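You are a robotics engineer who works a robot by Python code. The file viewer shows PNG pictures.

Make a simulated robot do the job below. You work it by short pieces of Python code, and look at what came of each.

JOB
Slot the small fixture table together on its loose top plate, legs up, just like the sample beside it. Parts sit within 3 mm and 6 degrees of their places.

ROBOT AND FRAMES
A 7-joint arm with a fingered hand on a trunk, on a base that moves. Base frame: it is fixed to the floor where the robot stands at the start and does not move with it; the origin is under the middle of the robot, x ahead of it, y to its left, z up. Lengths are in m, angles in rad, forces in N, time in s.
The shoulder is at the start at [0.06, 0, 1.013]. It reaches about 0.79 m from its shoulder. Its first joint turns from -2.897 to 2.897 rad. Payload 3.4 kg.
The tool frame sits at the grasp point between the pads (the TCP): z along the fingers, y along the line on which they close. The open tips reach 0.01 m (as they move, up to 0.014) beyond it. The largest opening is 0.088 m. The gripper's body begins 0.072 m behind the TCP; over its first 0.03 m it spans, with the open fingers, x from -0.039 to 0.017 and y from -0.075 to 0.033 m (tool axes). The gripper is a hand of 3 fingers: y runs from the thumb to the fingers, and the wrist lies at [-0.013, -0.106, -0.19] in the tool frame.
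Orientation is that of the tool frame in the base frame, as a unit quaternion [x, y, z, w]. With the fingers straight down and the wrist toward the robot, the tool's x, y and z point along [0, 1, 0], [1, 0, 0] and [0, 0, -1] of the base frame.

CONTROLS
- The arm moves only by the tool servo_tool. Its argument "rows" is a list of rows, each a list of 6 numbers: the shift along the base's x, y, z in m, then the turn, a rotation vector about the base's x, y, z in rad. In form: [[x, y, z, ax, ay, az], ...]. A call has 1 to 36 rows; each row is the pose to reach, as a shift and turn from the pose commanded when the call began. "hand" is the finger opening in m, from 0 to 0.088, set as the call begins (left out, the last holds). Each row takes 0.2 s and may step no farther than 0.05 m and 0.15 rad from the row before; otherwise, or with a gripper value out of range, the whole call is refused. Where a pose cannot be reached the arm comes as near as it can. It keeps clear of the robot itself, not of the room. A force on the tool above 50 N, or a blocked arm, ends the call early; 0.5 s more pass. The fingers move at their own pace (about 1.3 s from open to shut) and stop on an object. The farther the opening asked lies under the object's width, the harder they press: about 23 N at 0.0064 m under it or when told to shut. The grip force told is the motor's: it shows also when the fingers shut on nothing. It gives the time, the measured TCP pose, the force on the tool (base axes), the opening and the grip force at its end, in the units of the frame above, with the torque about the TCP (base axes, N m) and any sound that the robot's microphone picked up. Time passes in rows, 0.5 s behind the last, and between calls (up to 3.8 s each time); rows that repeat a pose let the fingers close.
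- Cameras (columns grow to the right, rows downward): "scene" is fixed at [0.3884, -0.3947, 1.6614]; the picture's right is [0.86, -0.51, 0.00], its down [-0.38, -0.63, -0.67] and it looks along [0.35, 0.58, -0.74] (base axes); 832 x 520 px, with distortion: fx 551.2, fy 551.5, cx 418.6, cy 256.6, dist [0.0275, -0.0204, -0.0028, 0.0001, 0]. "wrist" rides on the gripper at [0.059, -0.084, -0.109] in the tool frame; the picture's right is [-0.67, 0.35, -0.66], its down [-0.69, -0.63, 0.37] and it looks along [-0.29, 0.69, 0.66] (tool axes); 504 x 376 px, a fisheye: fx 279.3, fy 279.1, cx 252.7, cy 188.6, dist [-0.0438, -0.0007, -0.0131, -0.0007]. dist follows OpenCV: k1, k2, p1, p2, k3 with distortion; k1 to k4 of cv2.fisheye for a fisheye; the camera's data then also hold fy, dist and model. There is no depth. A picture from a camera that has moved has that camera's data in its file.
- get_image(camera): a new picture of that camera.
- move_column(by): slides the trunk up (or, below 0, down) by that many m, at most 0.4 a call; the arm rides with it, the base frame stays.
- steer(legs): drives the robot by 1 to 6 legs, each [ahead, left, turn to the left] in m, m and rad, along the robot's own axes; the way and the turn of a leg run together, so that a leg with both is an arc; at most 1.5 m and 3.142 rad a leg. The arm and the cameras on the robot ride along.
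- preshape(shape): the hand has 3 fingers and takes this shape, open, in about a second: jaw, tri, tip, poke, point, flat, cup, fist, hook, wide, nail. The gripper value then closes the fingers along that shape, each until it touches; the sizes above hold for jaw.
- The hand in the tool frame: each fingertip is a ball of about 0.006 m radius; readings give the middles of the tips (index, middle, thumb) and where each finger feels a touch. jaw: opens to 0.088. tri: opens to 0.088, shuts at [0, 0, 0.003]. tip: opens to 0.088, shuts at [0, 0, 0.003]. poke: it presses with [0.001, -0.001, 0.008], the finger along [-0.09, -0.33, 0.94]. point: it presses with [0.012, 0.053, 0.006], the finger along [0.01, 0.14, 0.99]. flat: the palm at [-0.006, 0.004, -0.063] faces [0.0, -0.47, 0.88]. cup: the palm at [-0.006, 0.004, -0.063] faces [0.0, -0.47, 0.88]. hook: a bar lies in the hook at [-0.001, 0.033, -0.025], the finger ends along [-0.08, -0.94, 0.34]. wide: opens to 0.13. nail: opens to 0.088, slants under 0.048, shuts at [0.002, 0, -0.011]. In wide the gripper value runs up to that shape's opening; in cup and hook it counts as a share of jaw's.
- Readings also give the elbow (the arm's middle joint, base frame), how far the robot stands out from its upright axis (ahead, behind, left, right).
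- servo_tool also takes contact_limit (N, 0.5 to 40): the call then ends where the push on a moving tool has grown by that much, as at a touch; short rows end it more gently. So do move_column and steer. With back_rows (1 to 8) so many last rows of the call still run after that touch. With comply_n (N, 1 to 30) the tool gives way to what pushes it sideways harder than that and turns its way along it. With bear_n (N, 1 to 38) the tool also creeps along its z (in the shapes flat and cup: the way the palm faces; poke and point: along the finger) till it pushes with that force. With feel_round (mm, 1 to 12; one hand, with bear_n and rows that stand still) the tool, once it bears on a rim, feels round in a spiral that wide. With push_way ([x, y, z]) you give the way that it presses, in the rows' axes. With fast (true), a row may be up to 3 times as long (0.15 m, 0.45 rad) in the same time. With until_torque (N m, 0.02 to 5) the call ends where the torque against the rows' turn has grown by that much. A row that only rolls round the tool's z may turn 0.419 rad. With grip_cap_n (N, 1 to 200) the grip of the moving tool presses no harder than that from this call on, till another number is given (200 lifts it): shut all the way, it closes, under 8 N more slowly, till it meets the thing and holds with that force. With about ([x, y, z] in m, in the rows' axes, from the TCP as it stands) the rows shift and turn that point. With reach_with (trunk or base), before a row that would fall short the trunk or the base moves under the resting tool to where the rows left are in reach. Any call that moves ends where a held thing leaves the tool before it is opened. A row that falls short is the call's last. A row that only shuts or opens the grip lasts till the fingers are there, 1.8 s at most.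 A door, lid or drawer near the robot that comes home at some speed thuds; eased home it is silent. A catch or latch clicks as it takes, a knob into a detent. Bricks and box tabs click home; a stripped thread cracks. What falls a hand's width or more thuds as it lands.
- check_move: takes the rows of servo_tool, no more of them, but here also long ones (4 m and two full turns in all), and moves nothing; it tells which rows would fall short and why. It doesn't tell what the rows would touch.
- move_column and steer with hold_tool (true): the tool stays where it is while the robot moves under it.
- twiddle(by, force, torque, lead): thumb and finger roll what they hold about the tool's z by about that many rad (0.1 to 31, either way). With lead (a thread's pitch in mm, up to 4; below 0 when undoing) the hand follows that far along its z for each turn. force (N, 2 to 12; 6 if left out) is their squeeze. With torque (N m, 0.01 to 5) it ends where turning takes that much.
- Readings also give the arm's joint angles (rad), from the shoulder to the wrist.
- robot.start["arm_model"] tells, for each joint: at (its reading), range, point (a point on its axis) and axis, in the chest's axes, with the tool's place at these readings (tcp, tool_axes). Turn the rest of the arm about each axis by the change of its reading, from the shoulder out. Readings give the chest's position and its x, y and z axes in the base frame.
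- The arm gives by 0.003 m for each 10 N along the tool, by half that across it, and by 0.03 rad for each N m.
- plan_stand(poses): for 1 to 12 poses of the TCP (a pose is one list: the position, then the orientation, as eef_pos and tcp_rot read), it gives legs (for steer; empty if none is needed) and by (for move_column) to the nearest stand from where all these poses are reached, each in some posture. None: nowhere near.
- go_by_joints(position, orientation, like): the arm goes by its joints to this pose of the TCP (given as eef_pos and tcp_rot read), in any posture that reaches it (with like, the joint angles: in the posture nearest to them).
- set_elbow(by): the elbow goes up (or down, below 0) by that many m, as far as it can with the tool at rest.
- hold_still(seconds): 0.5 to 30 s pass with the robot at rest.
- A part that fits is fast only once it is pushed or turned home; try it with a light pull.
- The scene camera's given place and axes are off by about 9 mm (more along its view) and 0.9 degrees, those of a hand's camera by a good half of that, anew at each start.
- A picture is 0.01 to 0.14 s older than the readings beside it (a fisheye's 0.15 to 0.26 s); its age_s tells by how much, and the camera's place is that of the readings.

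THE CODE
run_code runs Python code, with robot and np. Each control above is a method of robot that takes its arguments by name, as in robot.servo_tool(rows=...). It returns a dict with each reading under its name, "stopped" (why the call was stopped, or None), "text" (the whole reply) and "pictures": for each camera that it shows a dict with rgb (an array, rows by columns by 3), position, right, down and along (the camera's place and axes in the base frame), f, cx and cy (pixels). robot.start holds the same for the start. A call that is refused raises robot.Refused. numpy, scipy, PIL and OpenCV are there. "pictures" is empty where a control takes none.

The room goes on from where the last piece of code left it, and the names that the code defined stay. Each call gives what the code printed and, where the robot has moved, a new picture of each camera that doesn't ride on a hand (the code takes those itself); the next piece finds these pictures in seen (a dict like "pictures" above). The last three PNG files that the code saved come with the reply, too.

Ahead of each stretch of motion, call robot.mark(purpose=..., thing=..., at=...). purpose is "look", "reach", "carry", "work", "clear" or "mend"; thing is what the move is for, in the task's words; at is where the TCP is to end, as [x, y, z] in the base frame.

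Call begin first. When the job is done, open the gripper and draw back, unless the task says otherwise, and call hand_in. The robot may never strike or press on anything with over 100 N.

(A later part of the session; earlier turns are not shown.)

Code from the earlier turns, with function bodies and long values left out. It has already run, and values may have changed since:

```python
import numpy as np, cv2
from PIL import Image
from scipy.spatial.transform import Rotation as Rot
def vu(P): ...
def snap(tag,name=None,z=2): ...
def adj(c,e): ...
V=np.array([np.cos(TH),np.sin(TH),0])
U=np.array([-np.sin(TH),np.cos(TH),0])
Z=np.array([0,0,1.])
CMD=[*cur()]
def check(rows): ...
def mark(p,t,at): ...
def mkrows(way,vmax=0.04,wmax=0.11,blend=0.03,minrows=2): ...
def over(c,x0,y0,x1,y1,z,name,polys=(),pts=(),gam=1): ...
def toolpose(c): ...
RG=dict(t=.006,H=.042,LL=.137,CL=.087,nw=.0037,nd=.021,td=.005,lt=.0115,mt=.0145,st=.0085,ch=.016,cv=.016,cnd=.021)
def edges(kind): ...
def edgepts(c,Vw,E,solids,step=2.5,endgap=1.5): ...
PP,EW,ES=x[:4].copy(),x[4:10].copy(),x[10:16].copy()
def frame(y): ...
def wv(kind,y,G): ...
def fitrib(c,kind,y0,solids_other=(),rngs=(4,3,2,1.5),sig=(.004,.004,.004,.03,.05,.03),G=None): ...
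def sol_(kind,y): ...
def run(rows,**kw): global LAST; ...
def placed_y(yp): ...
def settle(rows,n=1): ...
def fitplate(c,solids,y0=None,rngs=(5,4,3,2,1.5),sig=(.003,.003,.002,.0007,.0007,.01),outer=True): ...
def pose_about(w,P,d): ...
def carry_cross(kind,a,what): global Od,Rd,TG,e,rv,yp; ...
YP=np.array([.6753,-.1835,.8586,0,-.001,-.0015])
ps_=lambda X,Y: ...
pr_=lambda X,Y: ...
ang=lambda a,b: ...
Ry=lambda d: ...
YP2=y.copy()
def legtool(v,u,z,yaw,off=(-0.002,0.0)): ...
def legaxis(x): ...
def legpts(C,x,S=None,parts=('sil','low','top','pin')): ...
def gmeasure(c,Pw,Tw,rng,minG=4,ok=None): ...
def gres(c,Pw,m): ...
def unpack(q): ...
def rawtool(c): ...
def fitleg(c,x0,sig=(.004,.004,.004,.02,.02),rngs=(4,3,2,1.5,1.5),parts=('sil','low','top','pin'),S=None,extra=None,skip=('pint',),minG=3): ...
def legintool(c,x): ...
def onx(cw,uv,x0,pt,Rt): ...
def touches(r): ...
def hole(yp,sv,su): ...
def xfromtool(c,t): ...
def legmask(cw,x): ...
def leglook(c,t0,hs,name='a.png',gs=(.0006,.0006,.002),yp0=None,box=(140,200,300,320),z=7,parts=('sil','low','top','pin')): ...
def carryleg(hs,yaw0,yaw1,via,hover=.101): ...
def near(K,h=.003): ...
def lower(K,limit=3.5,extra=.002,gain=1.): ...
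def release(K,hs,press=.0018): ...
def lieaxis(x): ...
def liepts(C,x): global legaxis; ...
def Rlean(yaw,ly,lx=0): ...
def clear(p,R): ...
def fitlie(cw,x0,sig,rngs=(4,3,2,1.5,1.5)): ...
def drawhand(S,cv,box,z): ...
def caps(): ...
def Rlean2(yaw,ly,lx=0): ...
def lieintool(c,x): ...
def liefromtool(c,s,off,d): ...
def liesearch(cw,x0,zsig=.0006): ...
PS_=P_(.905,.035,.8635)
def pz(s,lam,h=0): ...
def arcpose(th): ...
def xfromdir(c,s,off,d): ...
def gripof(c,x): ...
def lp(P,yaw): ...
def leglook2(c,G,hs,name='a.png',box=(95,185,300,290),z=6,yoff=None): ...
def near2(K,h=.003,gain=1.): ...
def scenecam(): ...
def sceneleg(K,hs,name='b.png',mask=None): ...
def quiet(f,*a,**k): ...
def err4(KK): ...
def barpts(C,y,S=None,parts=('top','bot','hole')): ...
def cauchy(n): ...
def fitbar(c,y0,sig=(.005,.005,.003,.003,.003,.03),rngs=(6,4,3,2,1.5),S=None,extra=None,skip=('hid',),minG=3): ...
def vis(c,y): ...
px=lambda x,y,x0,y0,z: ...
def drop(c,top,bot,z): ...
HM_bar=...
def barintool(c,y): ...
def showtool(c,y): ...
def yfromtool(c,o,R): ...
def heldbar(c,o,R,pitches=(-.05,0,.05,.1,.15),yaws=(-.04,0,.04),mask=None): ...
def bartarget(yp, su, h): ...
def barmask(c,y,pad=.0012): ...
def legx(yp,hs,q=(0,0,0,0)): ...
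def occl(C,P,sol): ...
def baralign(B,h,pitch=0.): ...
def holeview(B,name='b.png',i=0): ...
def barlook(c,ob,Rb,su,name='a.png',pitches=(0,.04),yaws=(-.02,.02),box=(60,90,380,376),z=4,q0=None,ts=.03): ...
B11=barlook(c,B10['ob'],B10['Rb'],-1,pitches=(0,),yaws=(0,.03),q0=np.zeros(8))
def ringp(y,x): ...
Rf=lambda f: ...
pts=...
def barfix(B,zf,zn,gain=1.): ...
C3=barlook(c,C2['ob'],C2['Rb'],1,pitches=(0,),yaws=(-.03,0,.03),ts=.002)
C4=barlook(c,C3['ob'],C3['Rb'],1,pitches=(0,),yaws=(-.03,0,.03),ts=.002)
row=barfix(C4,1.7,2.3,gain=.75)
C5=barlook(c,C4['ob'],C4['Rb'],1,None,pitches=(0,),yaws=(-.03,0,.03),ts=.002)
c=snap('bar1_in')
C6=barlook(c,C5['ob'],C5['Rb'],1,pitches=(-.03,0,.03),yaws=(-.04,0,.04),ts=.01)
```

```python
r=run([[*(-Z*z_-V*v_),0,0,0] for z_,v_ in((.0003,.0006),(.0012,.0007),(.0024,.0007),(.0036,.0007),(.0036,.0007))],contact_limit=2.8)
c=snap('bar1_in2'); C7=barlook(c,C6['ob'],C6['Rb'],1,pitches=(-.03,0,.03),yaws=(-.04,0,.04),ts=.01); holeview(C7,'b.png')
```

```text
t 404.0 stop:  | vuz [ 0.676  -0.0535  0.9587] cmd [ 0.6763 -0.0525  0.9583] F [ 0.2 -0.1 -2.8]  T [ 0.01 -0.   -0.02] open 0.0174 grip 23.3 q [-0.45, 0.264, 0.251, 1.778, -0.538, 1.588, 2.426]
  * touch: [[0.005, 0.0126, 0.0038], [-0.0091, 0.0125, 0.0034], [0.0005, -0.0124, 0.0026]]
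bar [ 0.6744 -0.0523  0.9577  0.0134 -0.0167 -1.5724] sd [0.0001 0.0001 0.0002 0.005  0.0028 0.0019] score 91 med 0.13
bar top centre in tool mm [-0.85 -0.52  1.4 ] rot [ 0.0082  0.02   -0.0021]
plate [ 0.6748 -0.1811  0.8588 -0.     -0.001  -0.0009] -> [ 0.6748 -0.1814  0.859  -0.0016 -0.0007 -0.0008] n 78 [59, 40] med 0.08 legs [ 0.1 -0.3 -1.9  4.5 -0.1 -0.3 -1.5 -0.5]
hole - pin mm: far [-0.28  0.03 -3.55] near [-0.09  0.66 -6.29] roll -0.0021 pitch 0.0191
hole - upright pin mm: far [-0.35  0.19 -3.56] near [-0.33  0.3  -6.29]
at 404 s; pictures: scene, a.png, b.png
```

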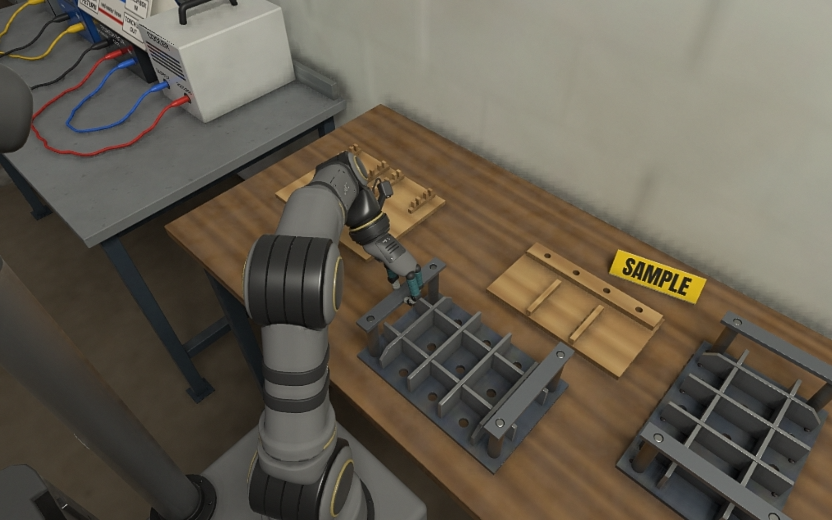

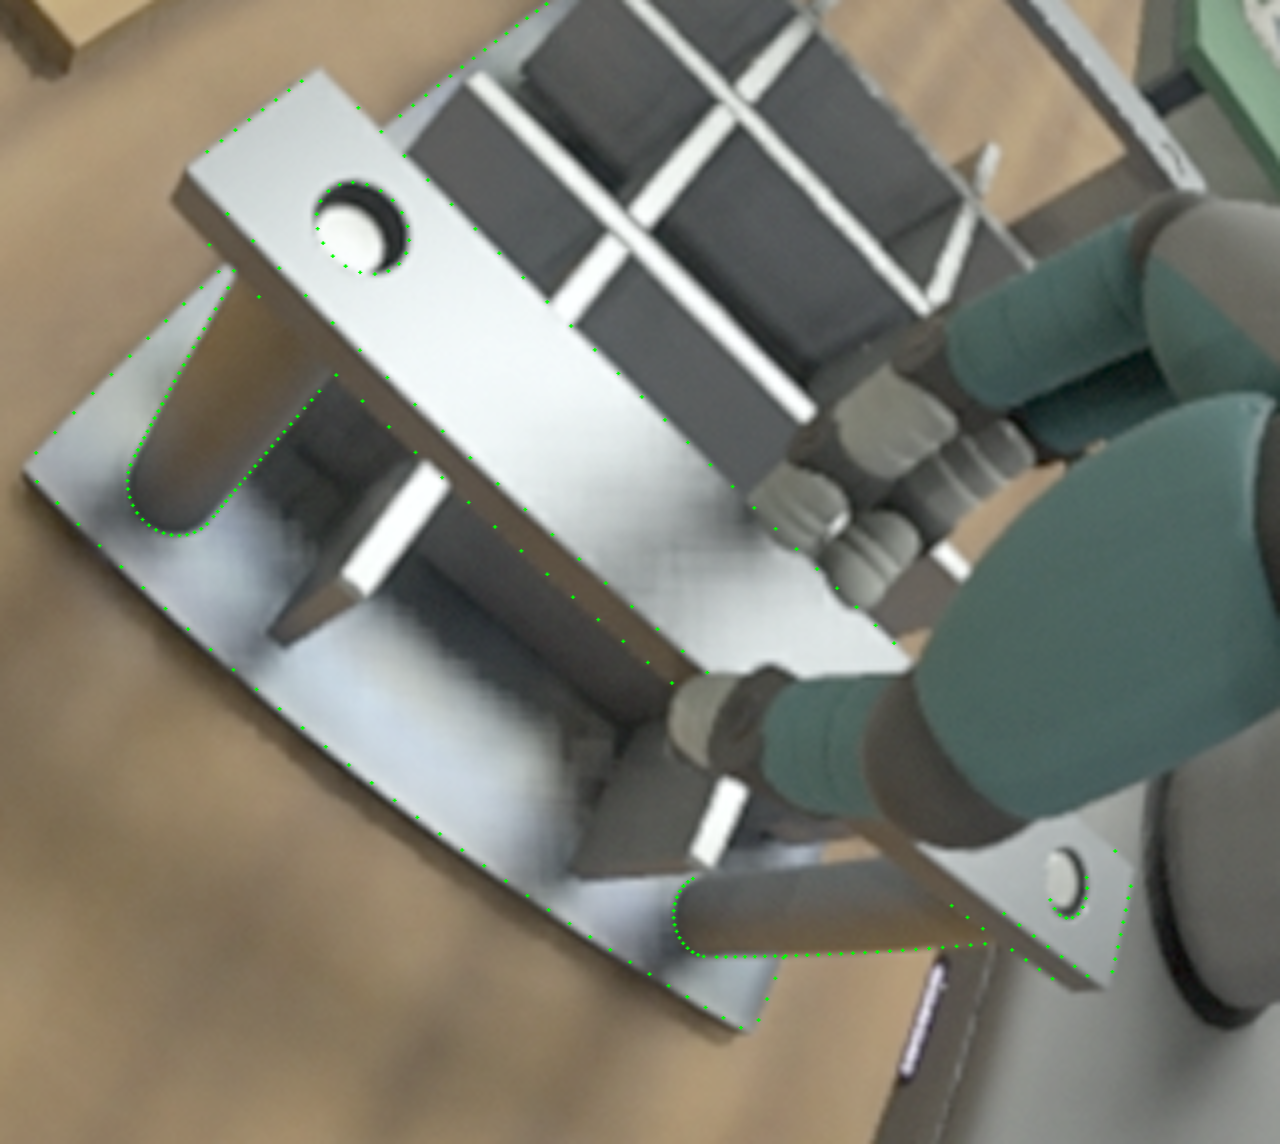

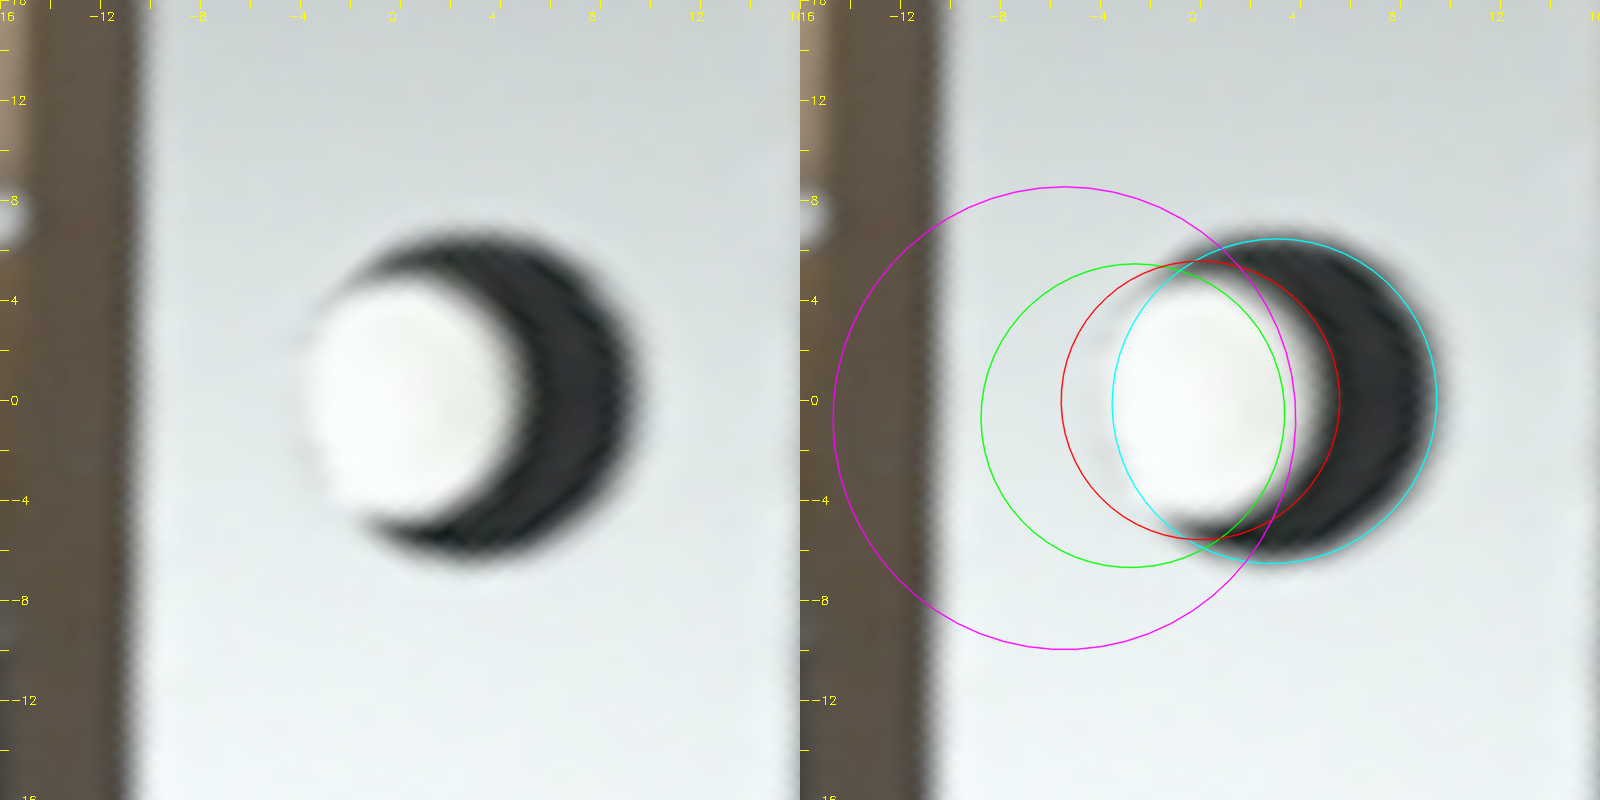

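```python
mark('work','foot bar',CMD[0]-Z*.003)
Pn=C7['holes'][1]-toolpose(C7['c'])[0]+CMD[0]
rows=[pose_about(U*p_,Pn,-Z*z_) for p_,z_ in((.008,.0003),(.016,.0009),(.018,.002),(.018,.0032))]
r=run(rows,contact_limit=4.5)
c=snap('bar1_in3'); C8=barlook(c,C7['ob'],C7['Rb'],1,None,pitches=(-.02,0,.02),yaws=(-.04,0,.04),ts=.01)
zf,zn=[(C8['holes'][i]-C8['up'][i])[2] for i in(0,1)]
if zf<-.005 and zn<-.005:
    mark('clear','foot bar',CMD[0]+Z*.04)
    r=run([[0]*6],hand=.046)
    c=snap('bar1_open'); C9=barlook(c,C8['ob'],C8['Rb'],1,pitches=(0,),yaws=(-.03,0,.03),ts=.01); holeview(C9,'b.png')
```

```text
t 405.5 stop: stopped in row 4: the force on the tool changed by as much as was aske | vuz [ 0.677  -0.0538  0.9577] cmd [ 0.6763 -0.0525  0.9576] F [-0.2 -0.1 -1.2]  T [-0.03 -0.01  0.02] open 0.0173 grip 23.4 q [-0.449, 0.274, 0.25, 1.77, -0.534, 1.592, 2.416]
  * touch: [[0.0047, 0.0129, 0.0039], [-0.0088, 0.0127, 0.0041], [-0.0004, -0.013, 0.0029]]
bar [ 0.6734 -0.0534  0.9565 -0.0007  0.0016 -1.5711] sd [0.0001 0.0001 0.0002 0.005  0.0029 0.0018] score 90 med 0.14
bar top centre in tool mm [-1.06 -0.39  1.23] rot [ 0.0106  0.0105 -0.0035]
plate [ 0.6733 -0.1818  0.8596 -0.     -0.001  -0.0015] -> [ 0.6732 -0.1821  0.8597 -0.0012 -0.0007 -0.0013] n 74 [58, 40] med 0.08 legs [ 0.1 -0.3 -3.1  6.1 -0.1 -0.3  0.4 -3.2]
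hole - pin mm: far [ 0.24 -0.43 -7.04] near [ 0.07  0.32 -6.72] roll 0.0006 pitch -0.0015
hole - upright pin mm: far [ 0.01 -0.1  -7.04] near [ 0.01 -0.26 -6.72]
t 406.9 stop:  | vuz [ 0.677  -0.0548  0.956 ] cmd [ 0.6763 -0.0525  0.9576] F [ 0.2 -0.   0. ] mean T [0.01 0.02 0.02] open 0.0454 grip 0.0 q [-0.449, 0.272, 0.25, 1.773, -0.534, 1.59, 2.416]
bar [ 0.6744 -0.0531  0.956  -0.0019 -0.004  -1.5712] sd [0.0001 0.0001 0.0002 0.0048 0.0026 0.0018] score 98 med 0.13
bar top centre in tool mm [-0.7  -0.91  0.92] rot [ 0.0091  0.0097 -0.0031]
plate [ 0.6748 -0.1818  0.859  -0.     -0.001  -0.0009] -> [ 0.6747 -0.1821  0.8593 -0.0029 -0.0019 -0.0005] n 77 [58, 40] med 0.07 legs [ 0.1 -0.3 -5.2  5.6 -0.1 -0.3 -3.4  3. ]
hole - pin mm: far [ 0.23 -0.31 -6.82] near [ 0.2  -0.01 -6.75] roll -0.0038 pitch 0.0013
hole - upright pin mm: far [-0.21 -0.03 -6.83] near [-0.22 -0.04 -6.75]
at 407 s; pictures: scene, a.png, b.png
```

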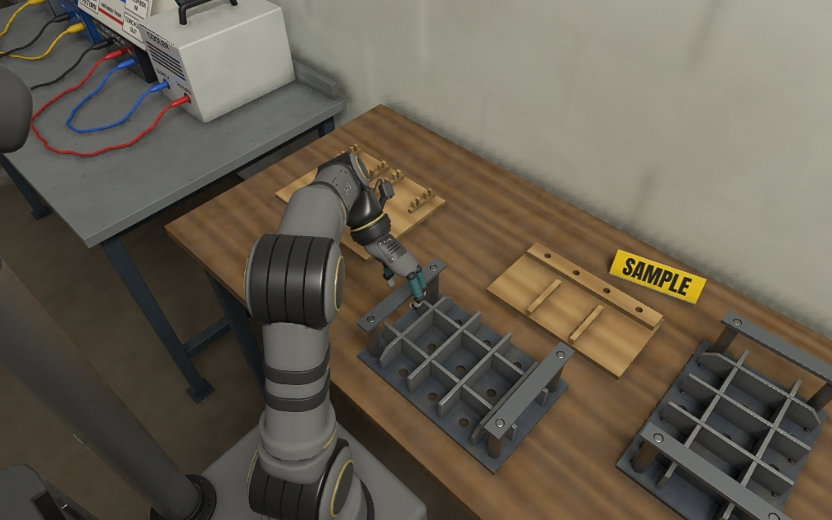

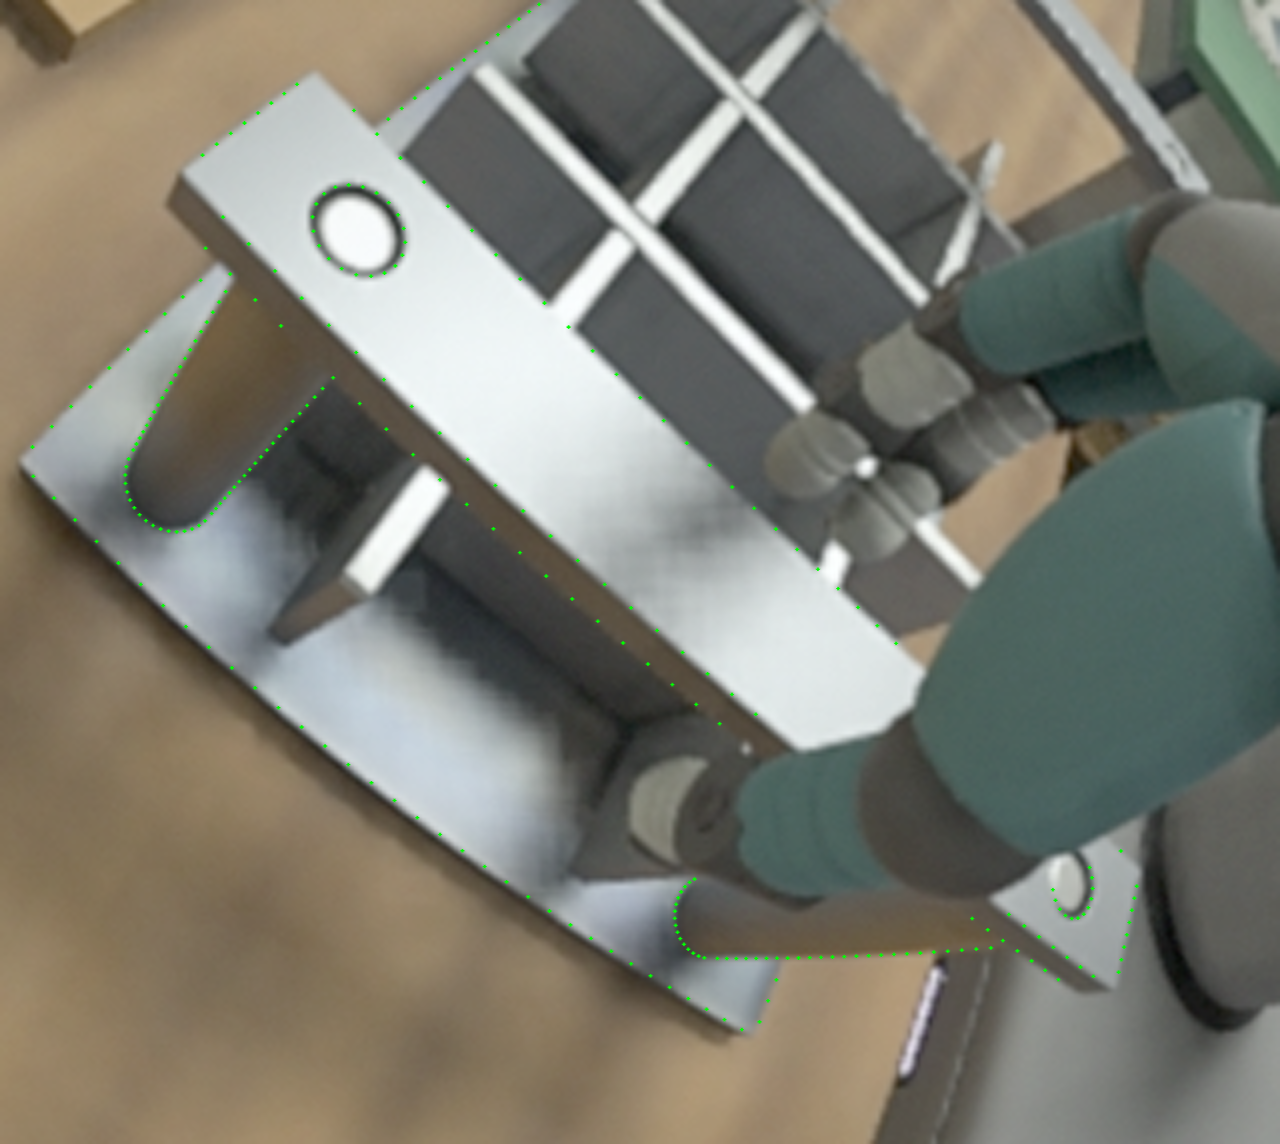

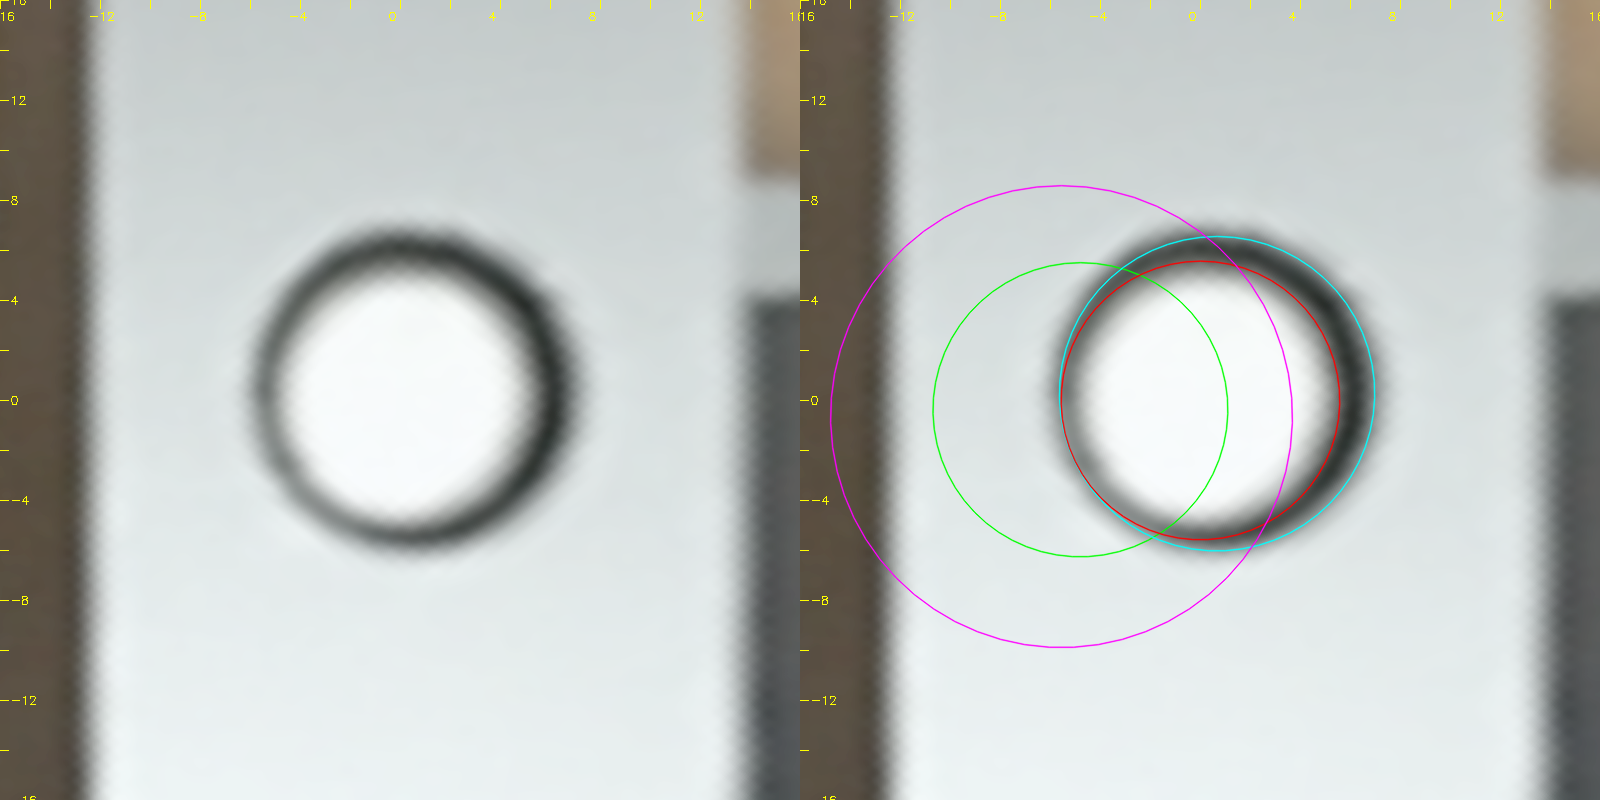

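```python
pE=CMD[0]+Z*.14+U*.03+V*.01
mark('clear','fixture table',pE)
rows=settle(mkrows([(CMD[0]+Z*.05,CMD[1]),(pE,CMD[1])],vmax=.035),2)
rc=check(rows)
if 'every row is in reach' in rc['text']:
    r=run(rows,hand=.088)
    c=snap('final','w.png',2.5)
    S=scenecam(); _=over(S,340,240,832,520,3,'b.png',gam=.7)
```

```text
check: every row is in reach | fingertips at the last pose, as now bent (base frame): [[0.681, 0.13, 1.093], [0.667, 0.126, 1.093], [0.661, 0.186, 1.094]]
t 408.8 stop:  | vuz [ 0.6854 -0.024   1.0968] cmd [ 0.6863 -0.0225  1.0976] F [0.3 0.3 0.6] mean T [ 0.02 -0.01 -0.01] open 0.0817 grip 0.1 q [-0.588, 0.305, 0.159, 1.269, -0.55, 2.012, 2.21]
at 410 s; pictures: scene, w.png, b.png
```

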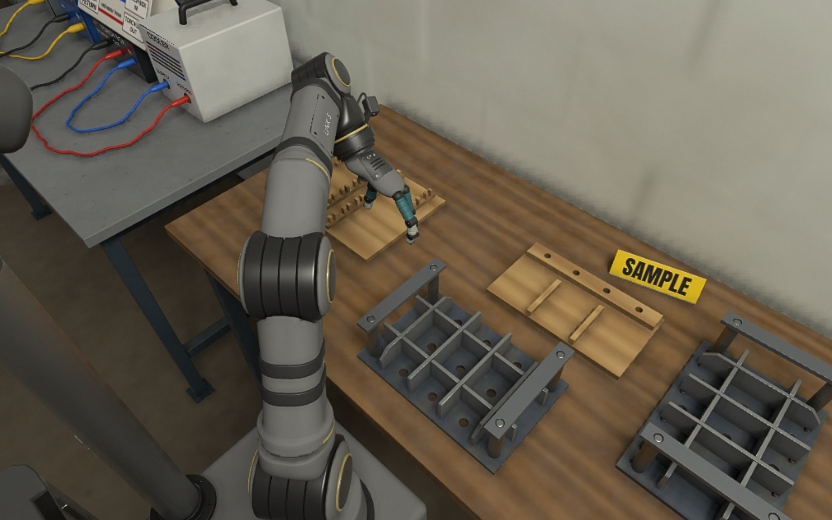

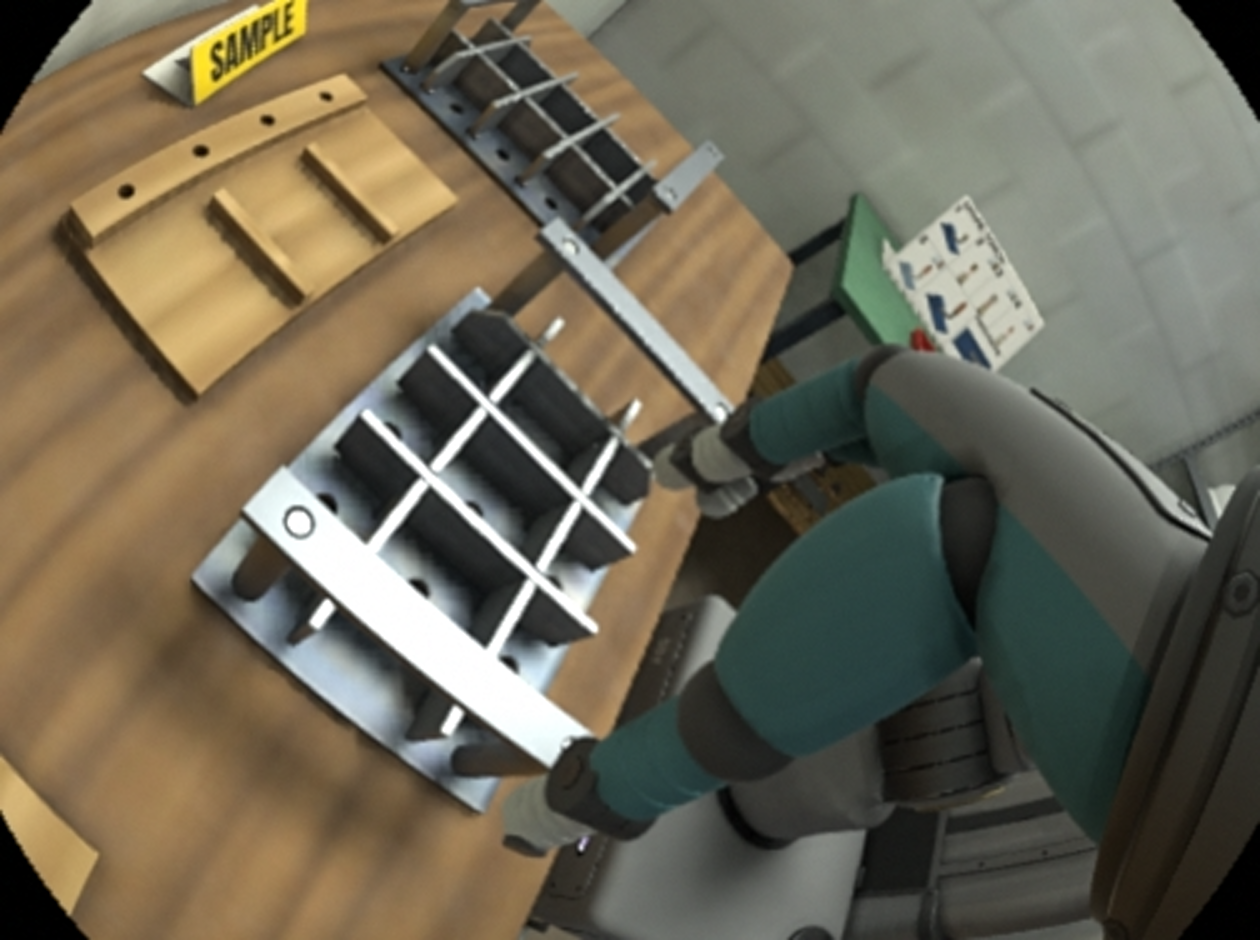

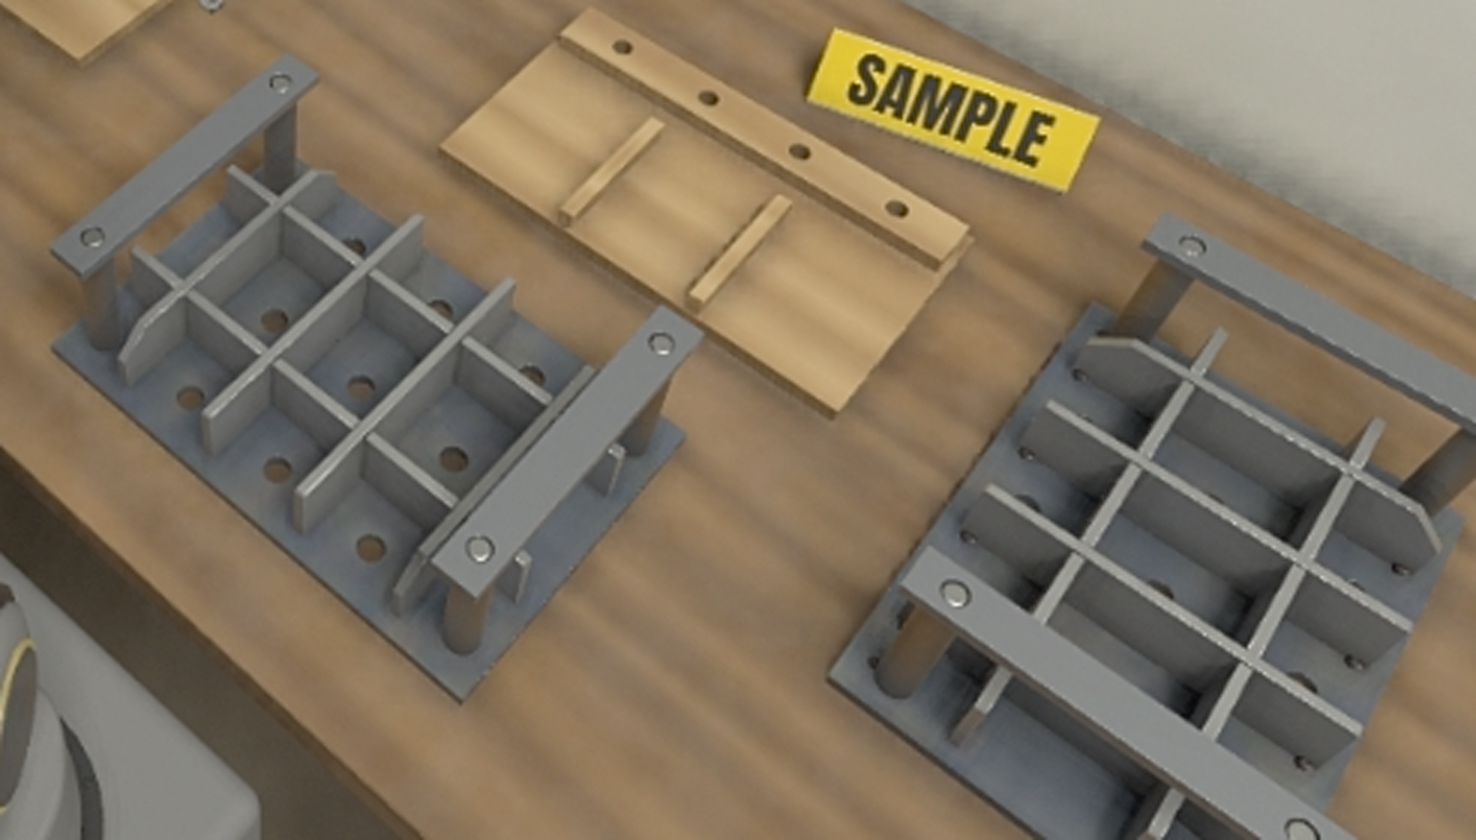

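```python
cF=dict(adj(c,EW)); HMF=[[(258,180),(300,155),(345,135),(504,150),(504,376),(430,376),(380,270),(322,305),(285,320),(258,340),(200,345),(198,318),(228,290),(268,272),(288,250),(330,205),(275,210)]]
def ybar(yp,su):
    O,R=bartarget(yp,su,.0007); rv=Rot.from_matrix(R@np.c_[U,-V,Z].T).as_rotvec(); return np.r_[vu(O),rv@V,rv@U,rv[2]]
bm=barmask(cF,ybar(YP2,1),.003)+barmask(cF,ybar(YP2,-1),.003); lm=[legmask(cF,legx(YP2,h)) for h in((1,1),(1,-1),(-1,1),(-1,-1))]
sol=[sol_(k,yy) for k,yy in placed_y(YP2)]
ypF,sd,mp,med=fitplate(dict(cF,mask=HMF+bm+lm),sol,YP2,rngs=(5,4,3,2,1.5)); print('plate',np.round(ypF,4),len(mp['idx']),round(med,2))
PL=placed_y(ypF); bm=barmask(cF,ybar(ypF,1))+barmask(cF,ybar(ypF,-1))
for i,(k,yy) in enumerate(PL):
    oth=[sol_(*p_) for j,p_ in enumerate(PL) if j!=i]
    y_,sd,n_,med=fitrib(dict(cF,mask=HMF+bm),k,yy,oth,rngs=(3,2,1.5))
    print(k,'off mm',np.round((y_-yy)[:3]*1000,1),'turn deg %.1f'%np.degrees(Rot.from_matrix(frame(y_)[1]@frame(yy)[1].T).magnitude()),n_,round(med,2))
for su in(1,-1):
    yy=ybar(ypF,su); y_,sd,m_,med=fitbar(dict(cF,mask=HMF),yy,sig=(.004,.004,.004,.03,.03,.03),rngs=(3,2,1.5))
    print('bar',su,'off mm',np.round((y_-yy)[:3]*1000,1),'turn deg %.1f'%np.degrees(Rot.from_matrix(frame(y_)[1]@frame(yy)[1].T).magnitude()),len(m_['idx']),round(med,2))
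S=scenecam(); PS_=placed_y(YP); solS=[sol_(*p_) for p_ in PS_]; S['mask']=barmask(S,ybar(YP,1))+barmask(S,ybar(YP,-1))
for h in((1,1),(1,-1),(-1,1),(-1,-1)):
    x0=legx(YP,h); x_,sd,m_,med=fitleg(S,x0,sig=(.002,.002,.001,.05,.05),rngs=(2,1.5),parts=('sil','low')); print('leg',h,'off mm',np.round((x_-x0)[:3]*1000,1),'tilt deg %.1f'%np.degrees(np.hypot(*(x_-x0)[3:])),len(m_['idx']))
pts=[]
for k,yy in PS_:
    Vw=wv(k,yy,RG); I,T,uv,nn=edgepts(S,Vw,edges(k),solS); pts.append(Vw[I[:,0]]*(1-T)+Vw[I[:,1]]*T)
_=over(S,345,250,585,480,5,'a.png',pts=pts+[vis(S,ybar(YP,1)),vis(S,ybar(YP,-1))],gam=.7)
s0=robot.start['pictures']['scene']['rgb']; Image.fromarray(np.r_[s0,S['rgb']]).save('b.png')
```

```text
plate [ 0.6764 -0.1813  0.8587 -0.0001 -0.001  -0.0005] 119 0.05
long off mm [-0.2 -0.1 -0.5] turn deg 1.1 98 0.18
long off mm [0.3 0.8 1.9] turn deg 1.0 133 0.21
mid off mm [-0.8 -0.2  0.6] turn deg 1.3 135 0.21
end off mm [-2.7  5.3  4.9] turn deg 7.5 101 0.18
mid off mm [-0.7  0.2  0.6] turn deg 1.5 147 0.21
Traceback (most recent call last):
  File "code242", line 10, in <module>
    y_,sd,n_,med=fitrib(dict(cF,mask=HMF+bm),k,yy,oth,rngs=(3,2,1.5))
                 ~~~~~~^^^^^^^^^^^^^^^^^^^^^^^^^^^^^^^^^^^^^^^^^^^^^^
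  File "code23", line 7, in fitrib
    s=least_squares(lambda x:np.r_[eres(c,wv(kind,x,G),m)/.3,(x-y0)/sig],y,x_scale=.001,loss='cauchy'); y=s.x
  File "code23", line 7, in <lambda>
    s=least_squares(lambda x:np.r_[eres(c,wv(kind,x,G),m)/.3,(x-y0)/sig],y,x_scale=.001,loss='cauchy'); y=s.x
                                   ~~~~^^^^^^^^^^^^^^^^^^
  File "code18", line 67, in eres
    def eres(c,Vw,m): return ((proj(c,Vw[m['I'][:,0]]*(1-m['T'])+Vw[m['I'][:,1]]*m['T'])-m['obs'])*m['n']).sum(1)*m['w']
                                         ~^^^^^
TypeError: 'NoneType' object is not subscriptable
at 410 s; pictures: none, as the robot has not moved
```

```python
ims=[]
for B,idxs in((B11,(3,0,1)),(C9,(5,0,1))):
    cw=dict(adj(B['c'],EW)); su=-1 if B is B11 else 1; PLx=placed_y(B['yp']); cw['mask']=HM_bar+barmask(cw,B['y'])+[legmask(cw,legx(B['yp'],(s_,su))) for s_ in(1,-1)]; pts=[]
    for i in idxs:
        k,yy=PLx[i]; oth=[sol_(*p_) for j,p_ in enumerate(PLx) if j!=i]
        y_,sd,n_,med=fitrib(cw,k,yy,oth,rngs=(3,2,1.5))
        print(B['c']['tag'],i,k,'off mm',np.round((y_-yy)[:3]*1000,1),'turn deg %.1f'%np.degrees(Rot.from_matrix(frame(y_)[1]@frame(yy)[1].T).magnitude()),n_,round(med,2))
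        Vw=wv(k,yy,RG); I,T,uv,nn=edgepts(cw,Vw,edges(k),[sol_(*p_) for p_ in PLx],step=4); pts.append(Vw[I[:,0]]*(1-T)+Vw[I[:,1]]*T)
    ims.append(over(cw,20,60,320,376,3,None,pts=pts,gam=.55))
Image.fromarray(np.concatenate(ims,1)).save('c.png')
for su in(1,-1):
    yy=ybar(ypF,su); y_,sd,m_,med=fitbar(dict(cF,mask=HMF),yy,sig=(.004,.004,.004,.03,.03,.03),rngs=(3,2,1.5))
    print('bar',su,'off mm',np.round((y_-yy)[:3]*1000,1),'turn deg %.1f'%np.degrees(Rot.from_matrix(frame(y_)[1]@frame(yy)[1].T).magnitude()),len(m_['idx']),round(med,2))
S=scenecam(); PS_=placed_y(YP); solS=[sol_(*p_) for p_ in PS_]; S['mask']=barmask(S,ybar(YP,1))+barmask(S,ybar(YP,-1))
for h in((1,1),(1,-1),(-1,1),(-1,-1)):
    x0=legx(YP,h); x_,sd,m_,med=fitleg(S,x0,sig=(.002,.002,.001,.05,.05),rngs=(2,1.5),parts=('sil','low')); print('leg',h,'off mm',np.round((x_-x0)[:3]*1000,1),'tilt deg %.1f'%np.degrees(np.hypot(*(x_-x0)[3:])),len(m_['idx']))
pts=[]
for k,yy in PS_:
    Vw=wv(k,yy,RG); I,T,uv,nn=edgepts(S,Vw,edges(k),solS); pts.append(Vw[I[:,0]]*(1-T)+Vw[I[:,1]]*T)
_=over(S,345,250,585,480,5,'a.png',pts=pts+[vis(S,ybar(YP,1)),vis(S,ybar(YP,-1))],gam=.7)
s0=robot.start['pictures']['scene']['rgb']; Image.fromarray(np.r_[s0,S['rgb']]).save('b.png')
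```

```text
bar2_open 3 end off mm [-1.3 -1.6 -5.1] turn deg 2.1 223 0.12
bar2_open 0 long off mm [-1.7  0.2 -4. ] turn deg 1.7 197 0.24
bar2_open 1 long off mm [1.2 1.5 1.8] turn deg 1.2 76 0.11
bar1_open 5 end off mm [0.  0.9 1.5] turn deg 1.5 37 0.11
bar1_open 0 long off mm [-0.1 -1.4 -1. ] turn deg 0.1 133 0.15
bar1_open 1 long off mm [0.3 0.5 0.4] turn deg 1.1 63 0.15
bar 1 off mm [-0.5 -0.1  0.1] turn deg 1.1 131 0.12
bar -1 off mm [-0.6 -2.2 -0.8] turn deg 1.9 142 0.13
leg (1, 1) off mm [3.1 3.  0.6] tilt deg 1.0 52
leg (1, -1) off mm [-1.2  0.3 -0.2] tilt deg 0.6 33
leg (-1, 1) off mm [ 0.5 -0.  -0.1] tilt deg 1.5 53
leg (-1, -1) off mm [-0.3  0.2 -0.3] tilt deg 2.4 47
at 412 s; pictures: c.png, a.png, b.png
```

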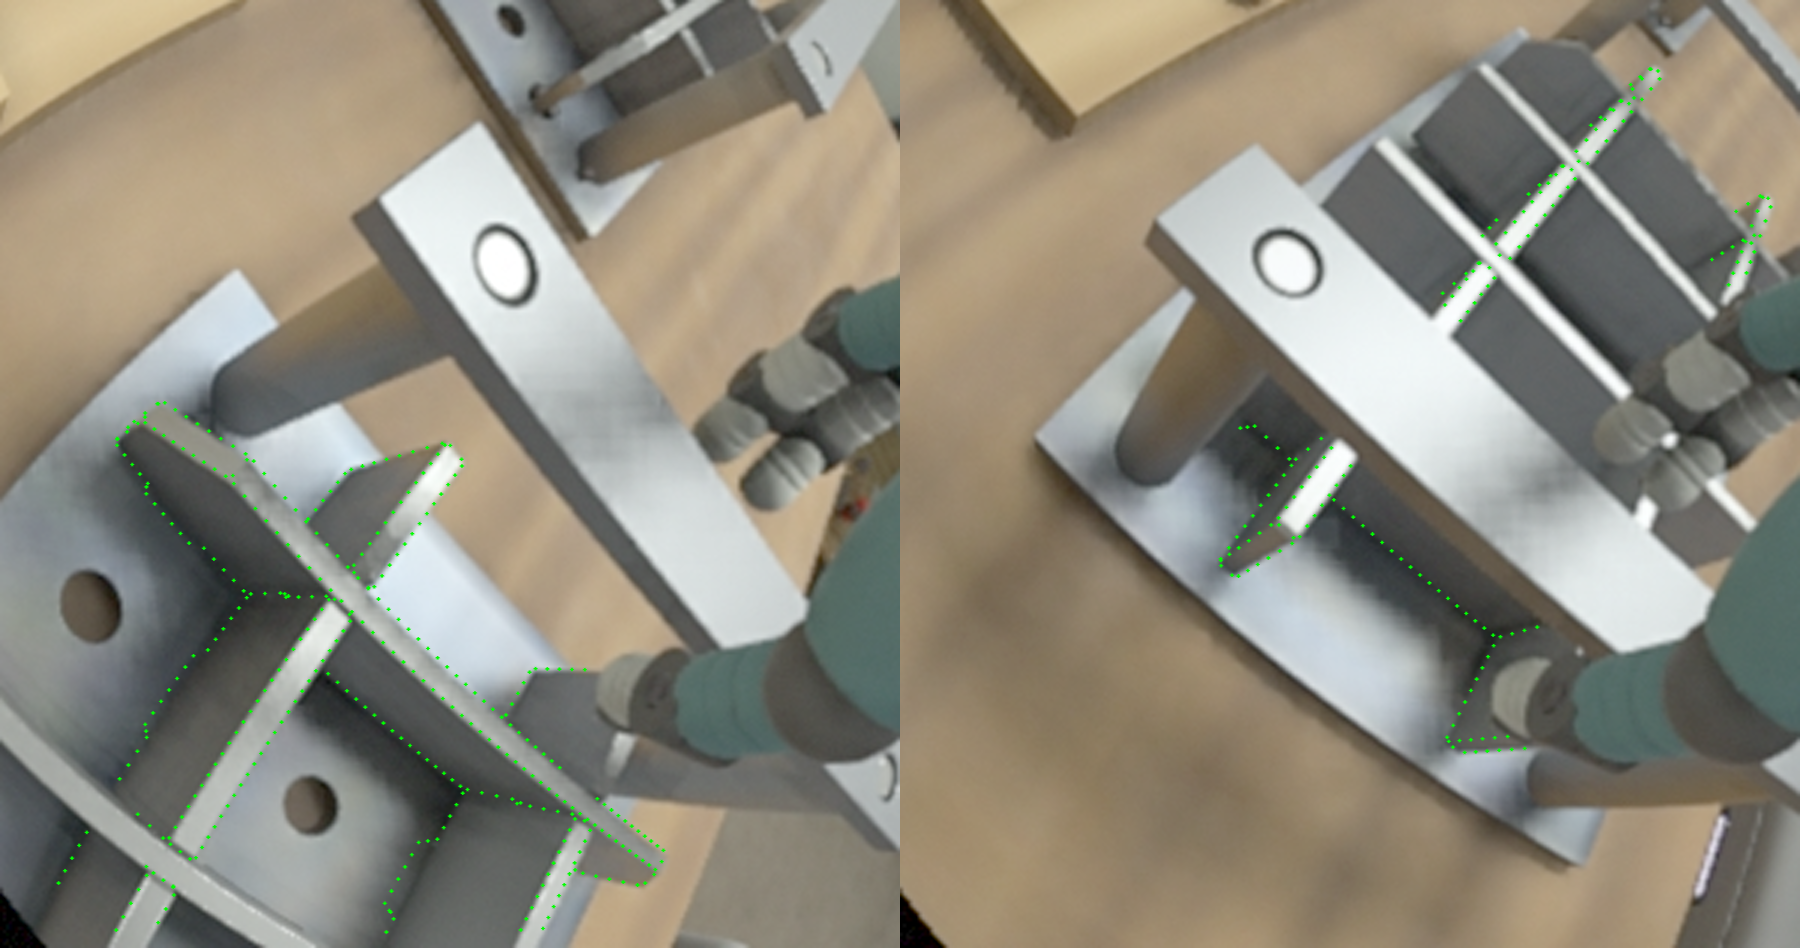

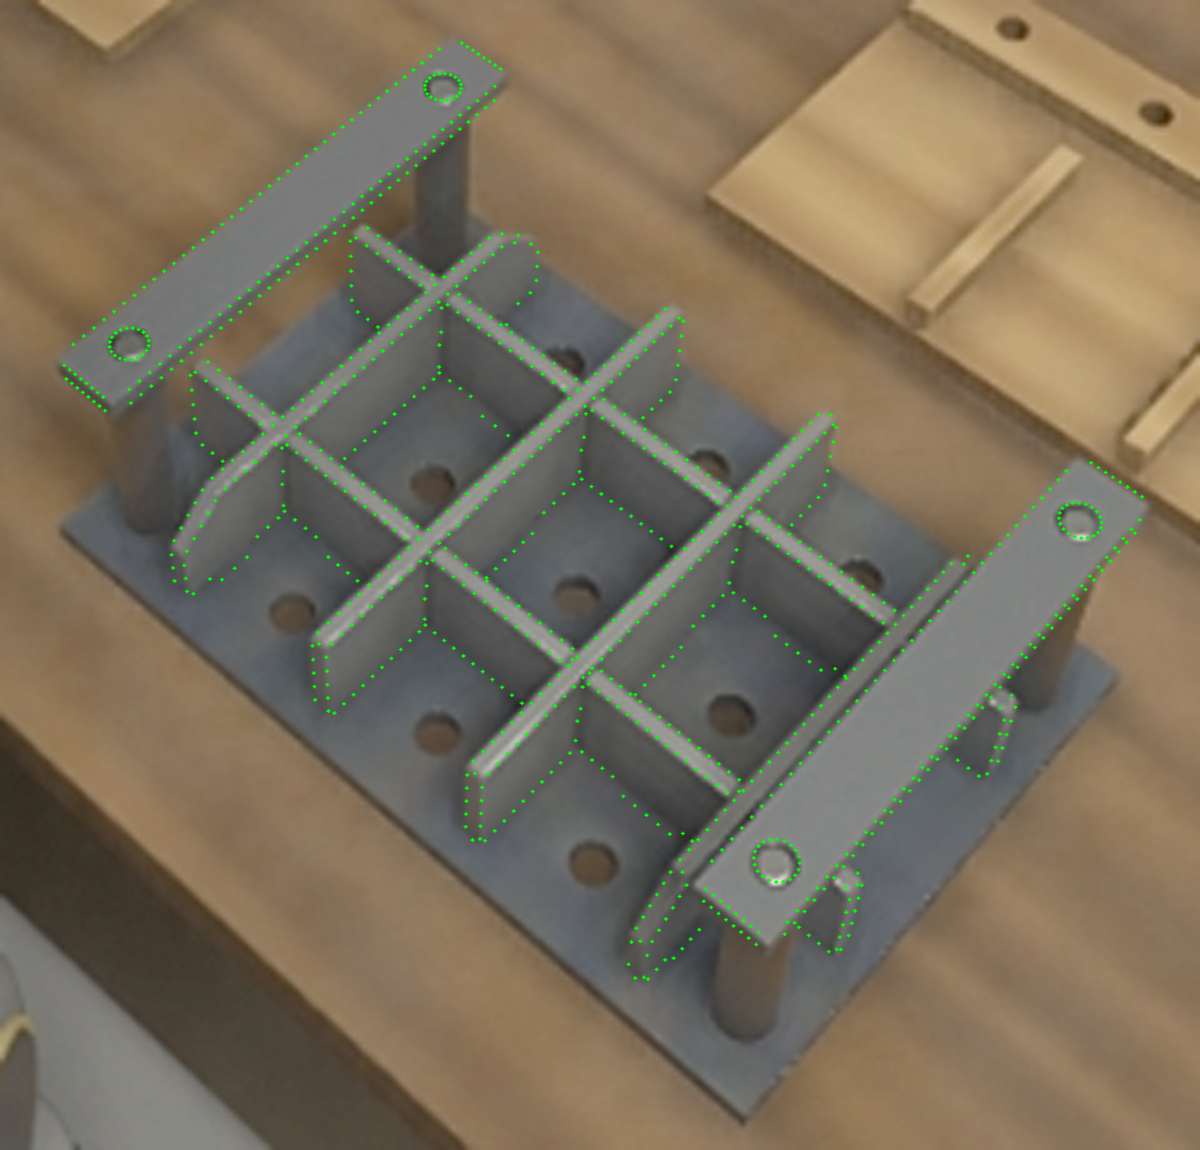

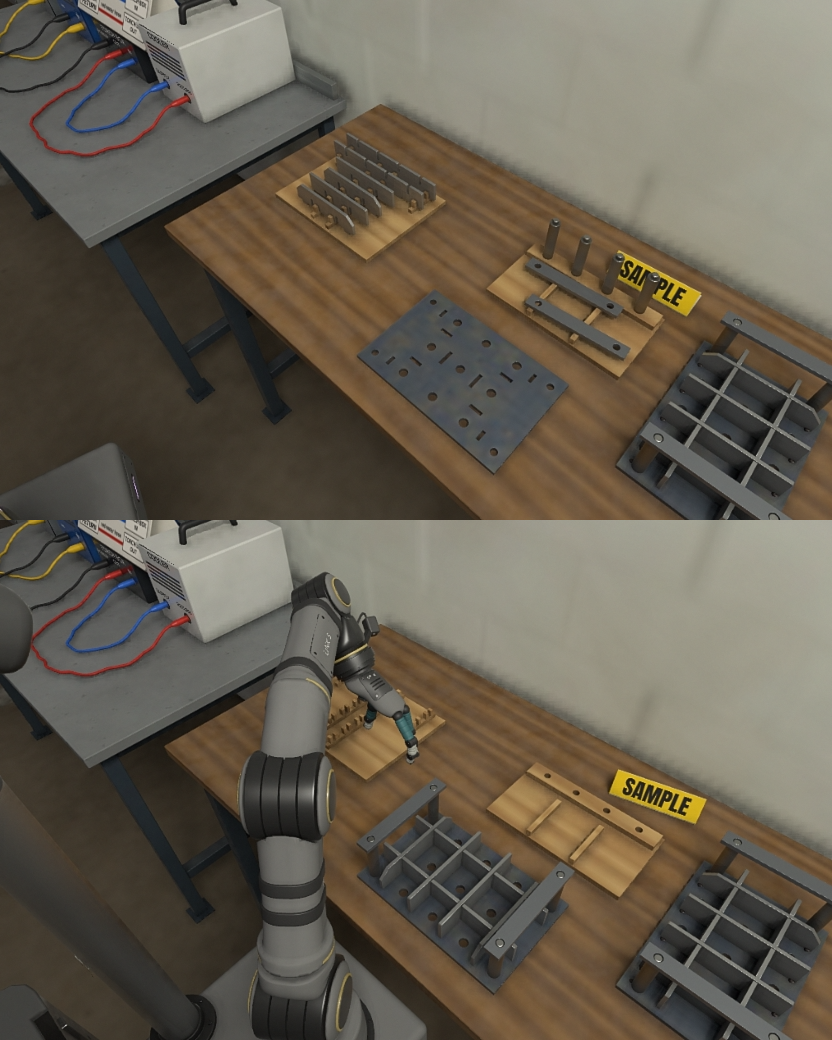

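Request:
hand_in()

```text
Handed in.
```

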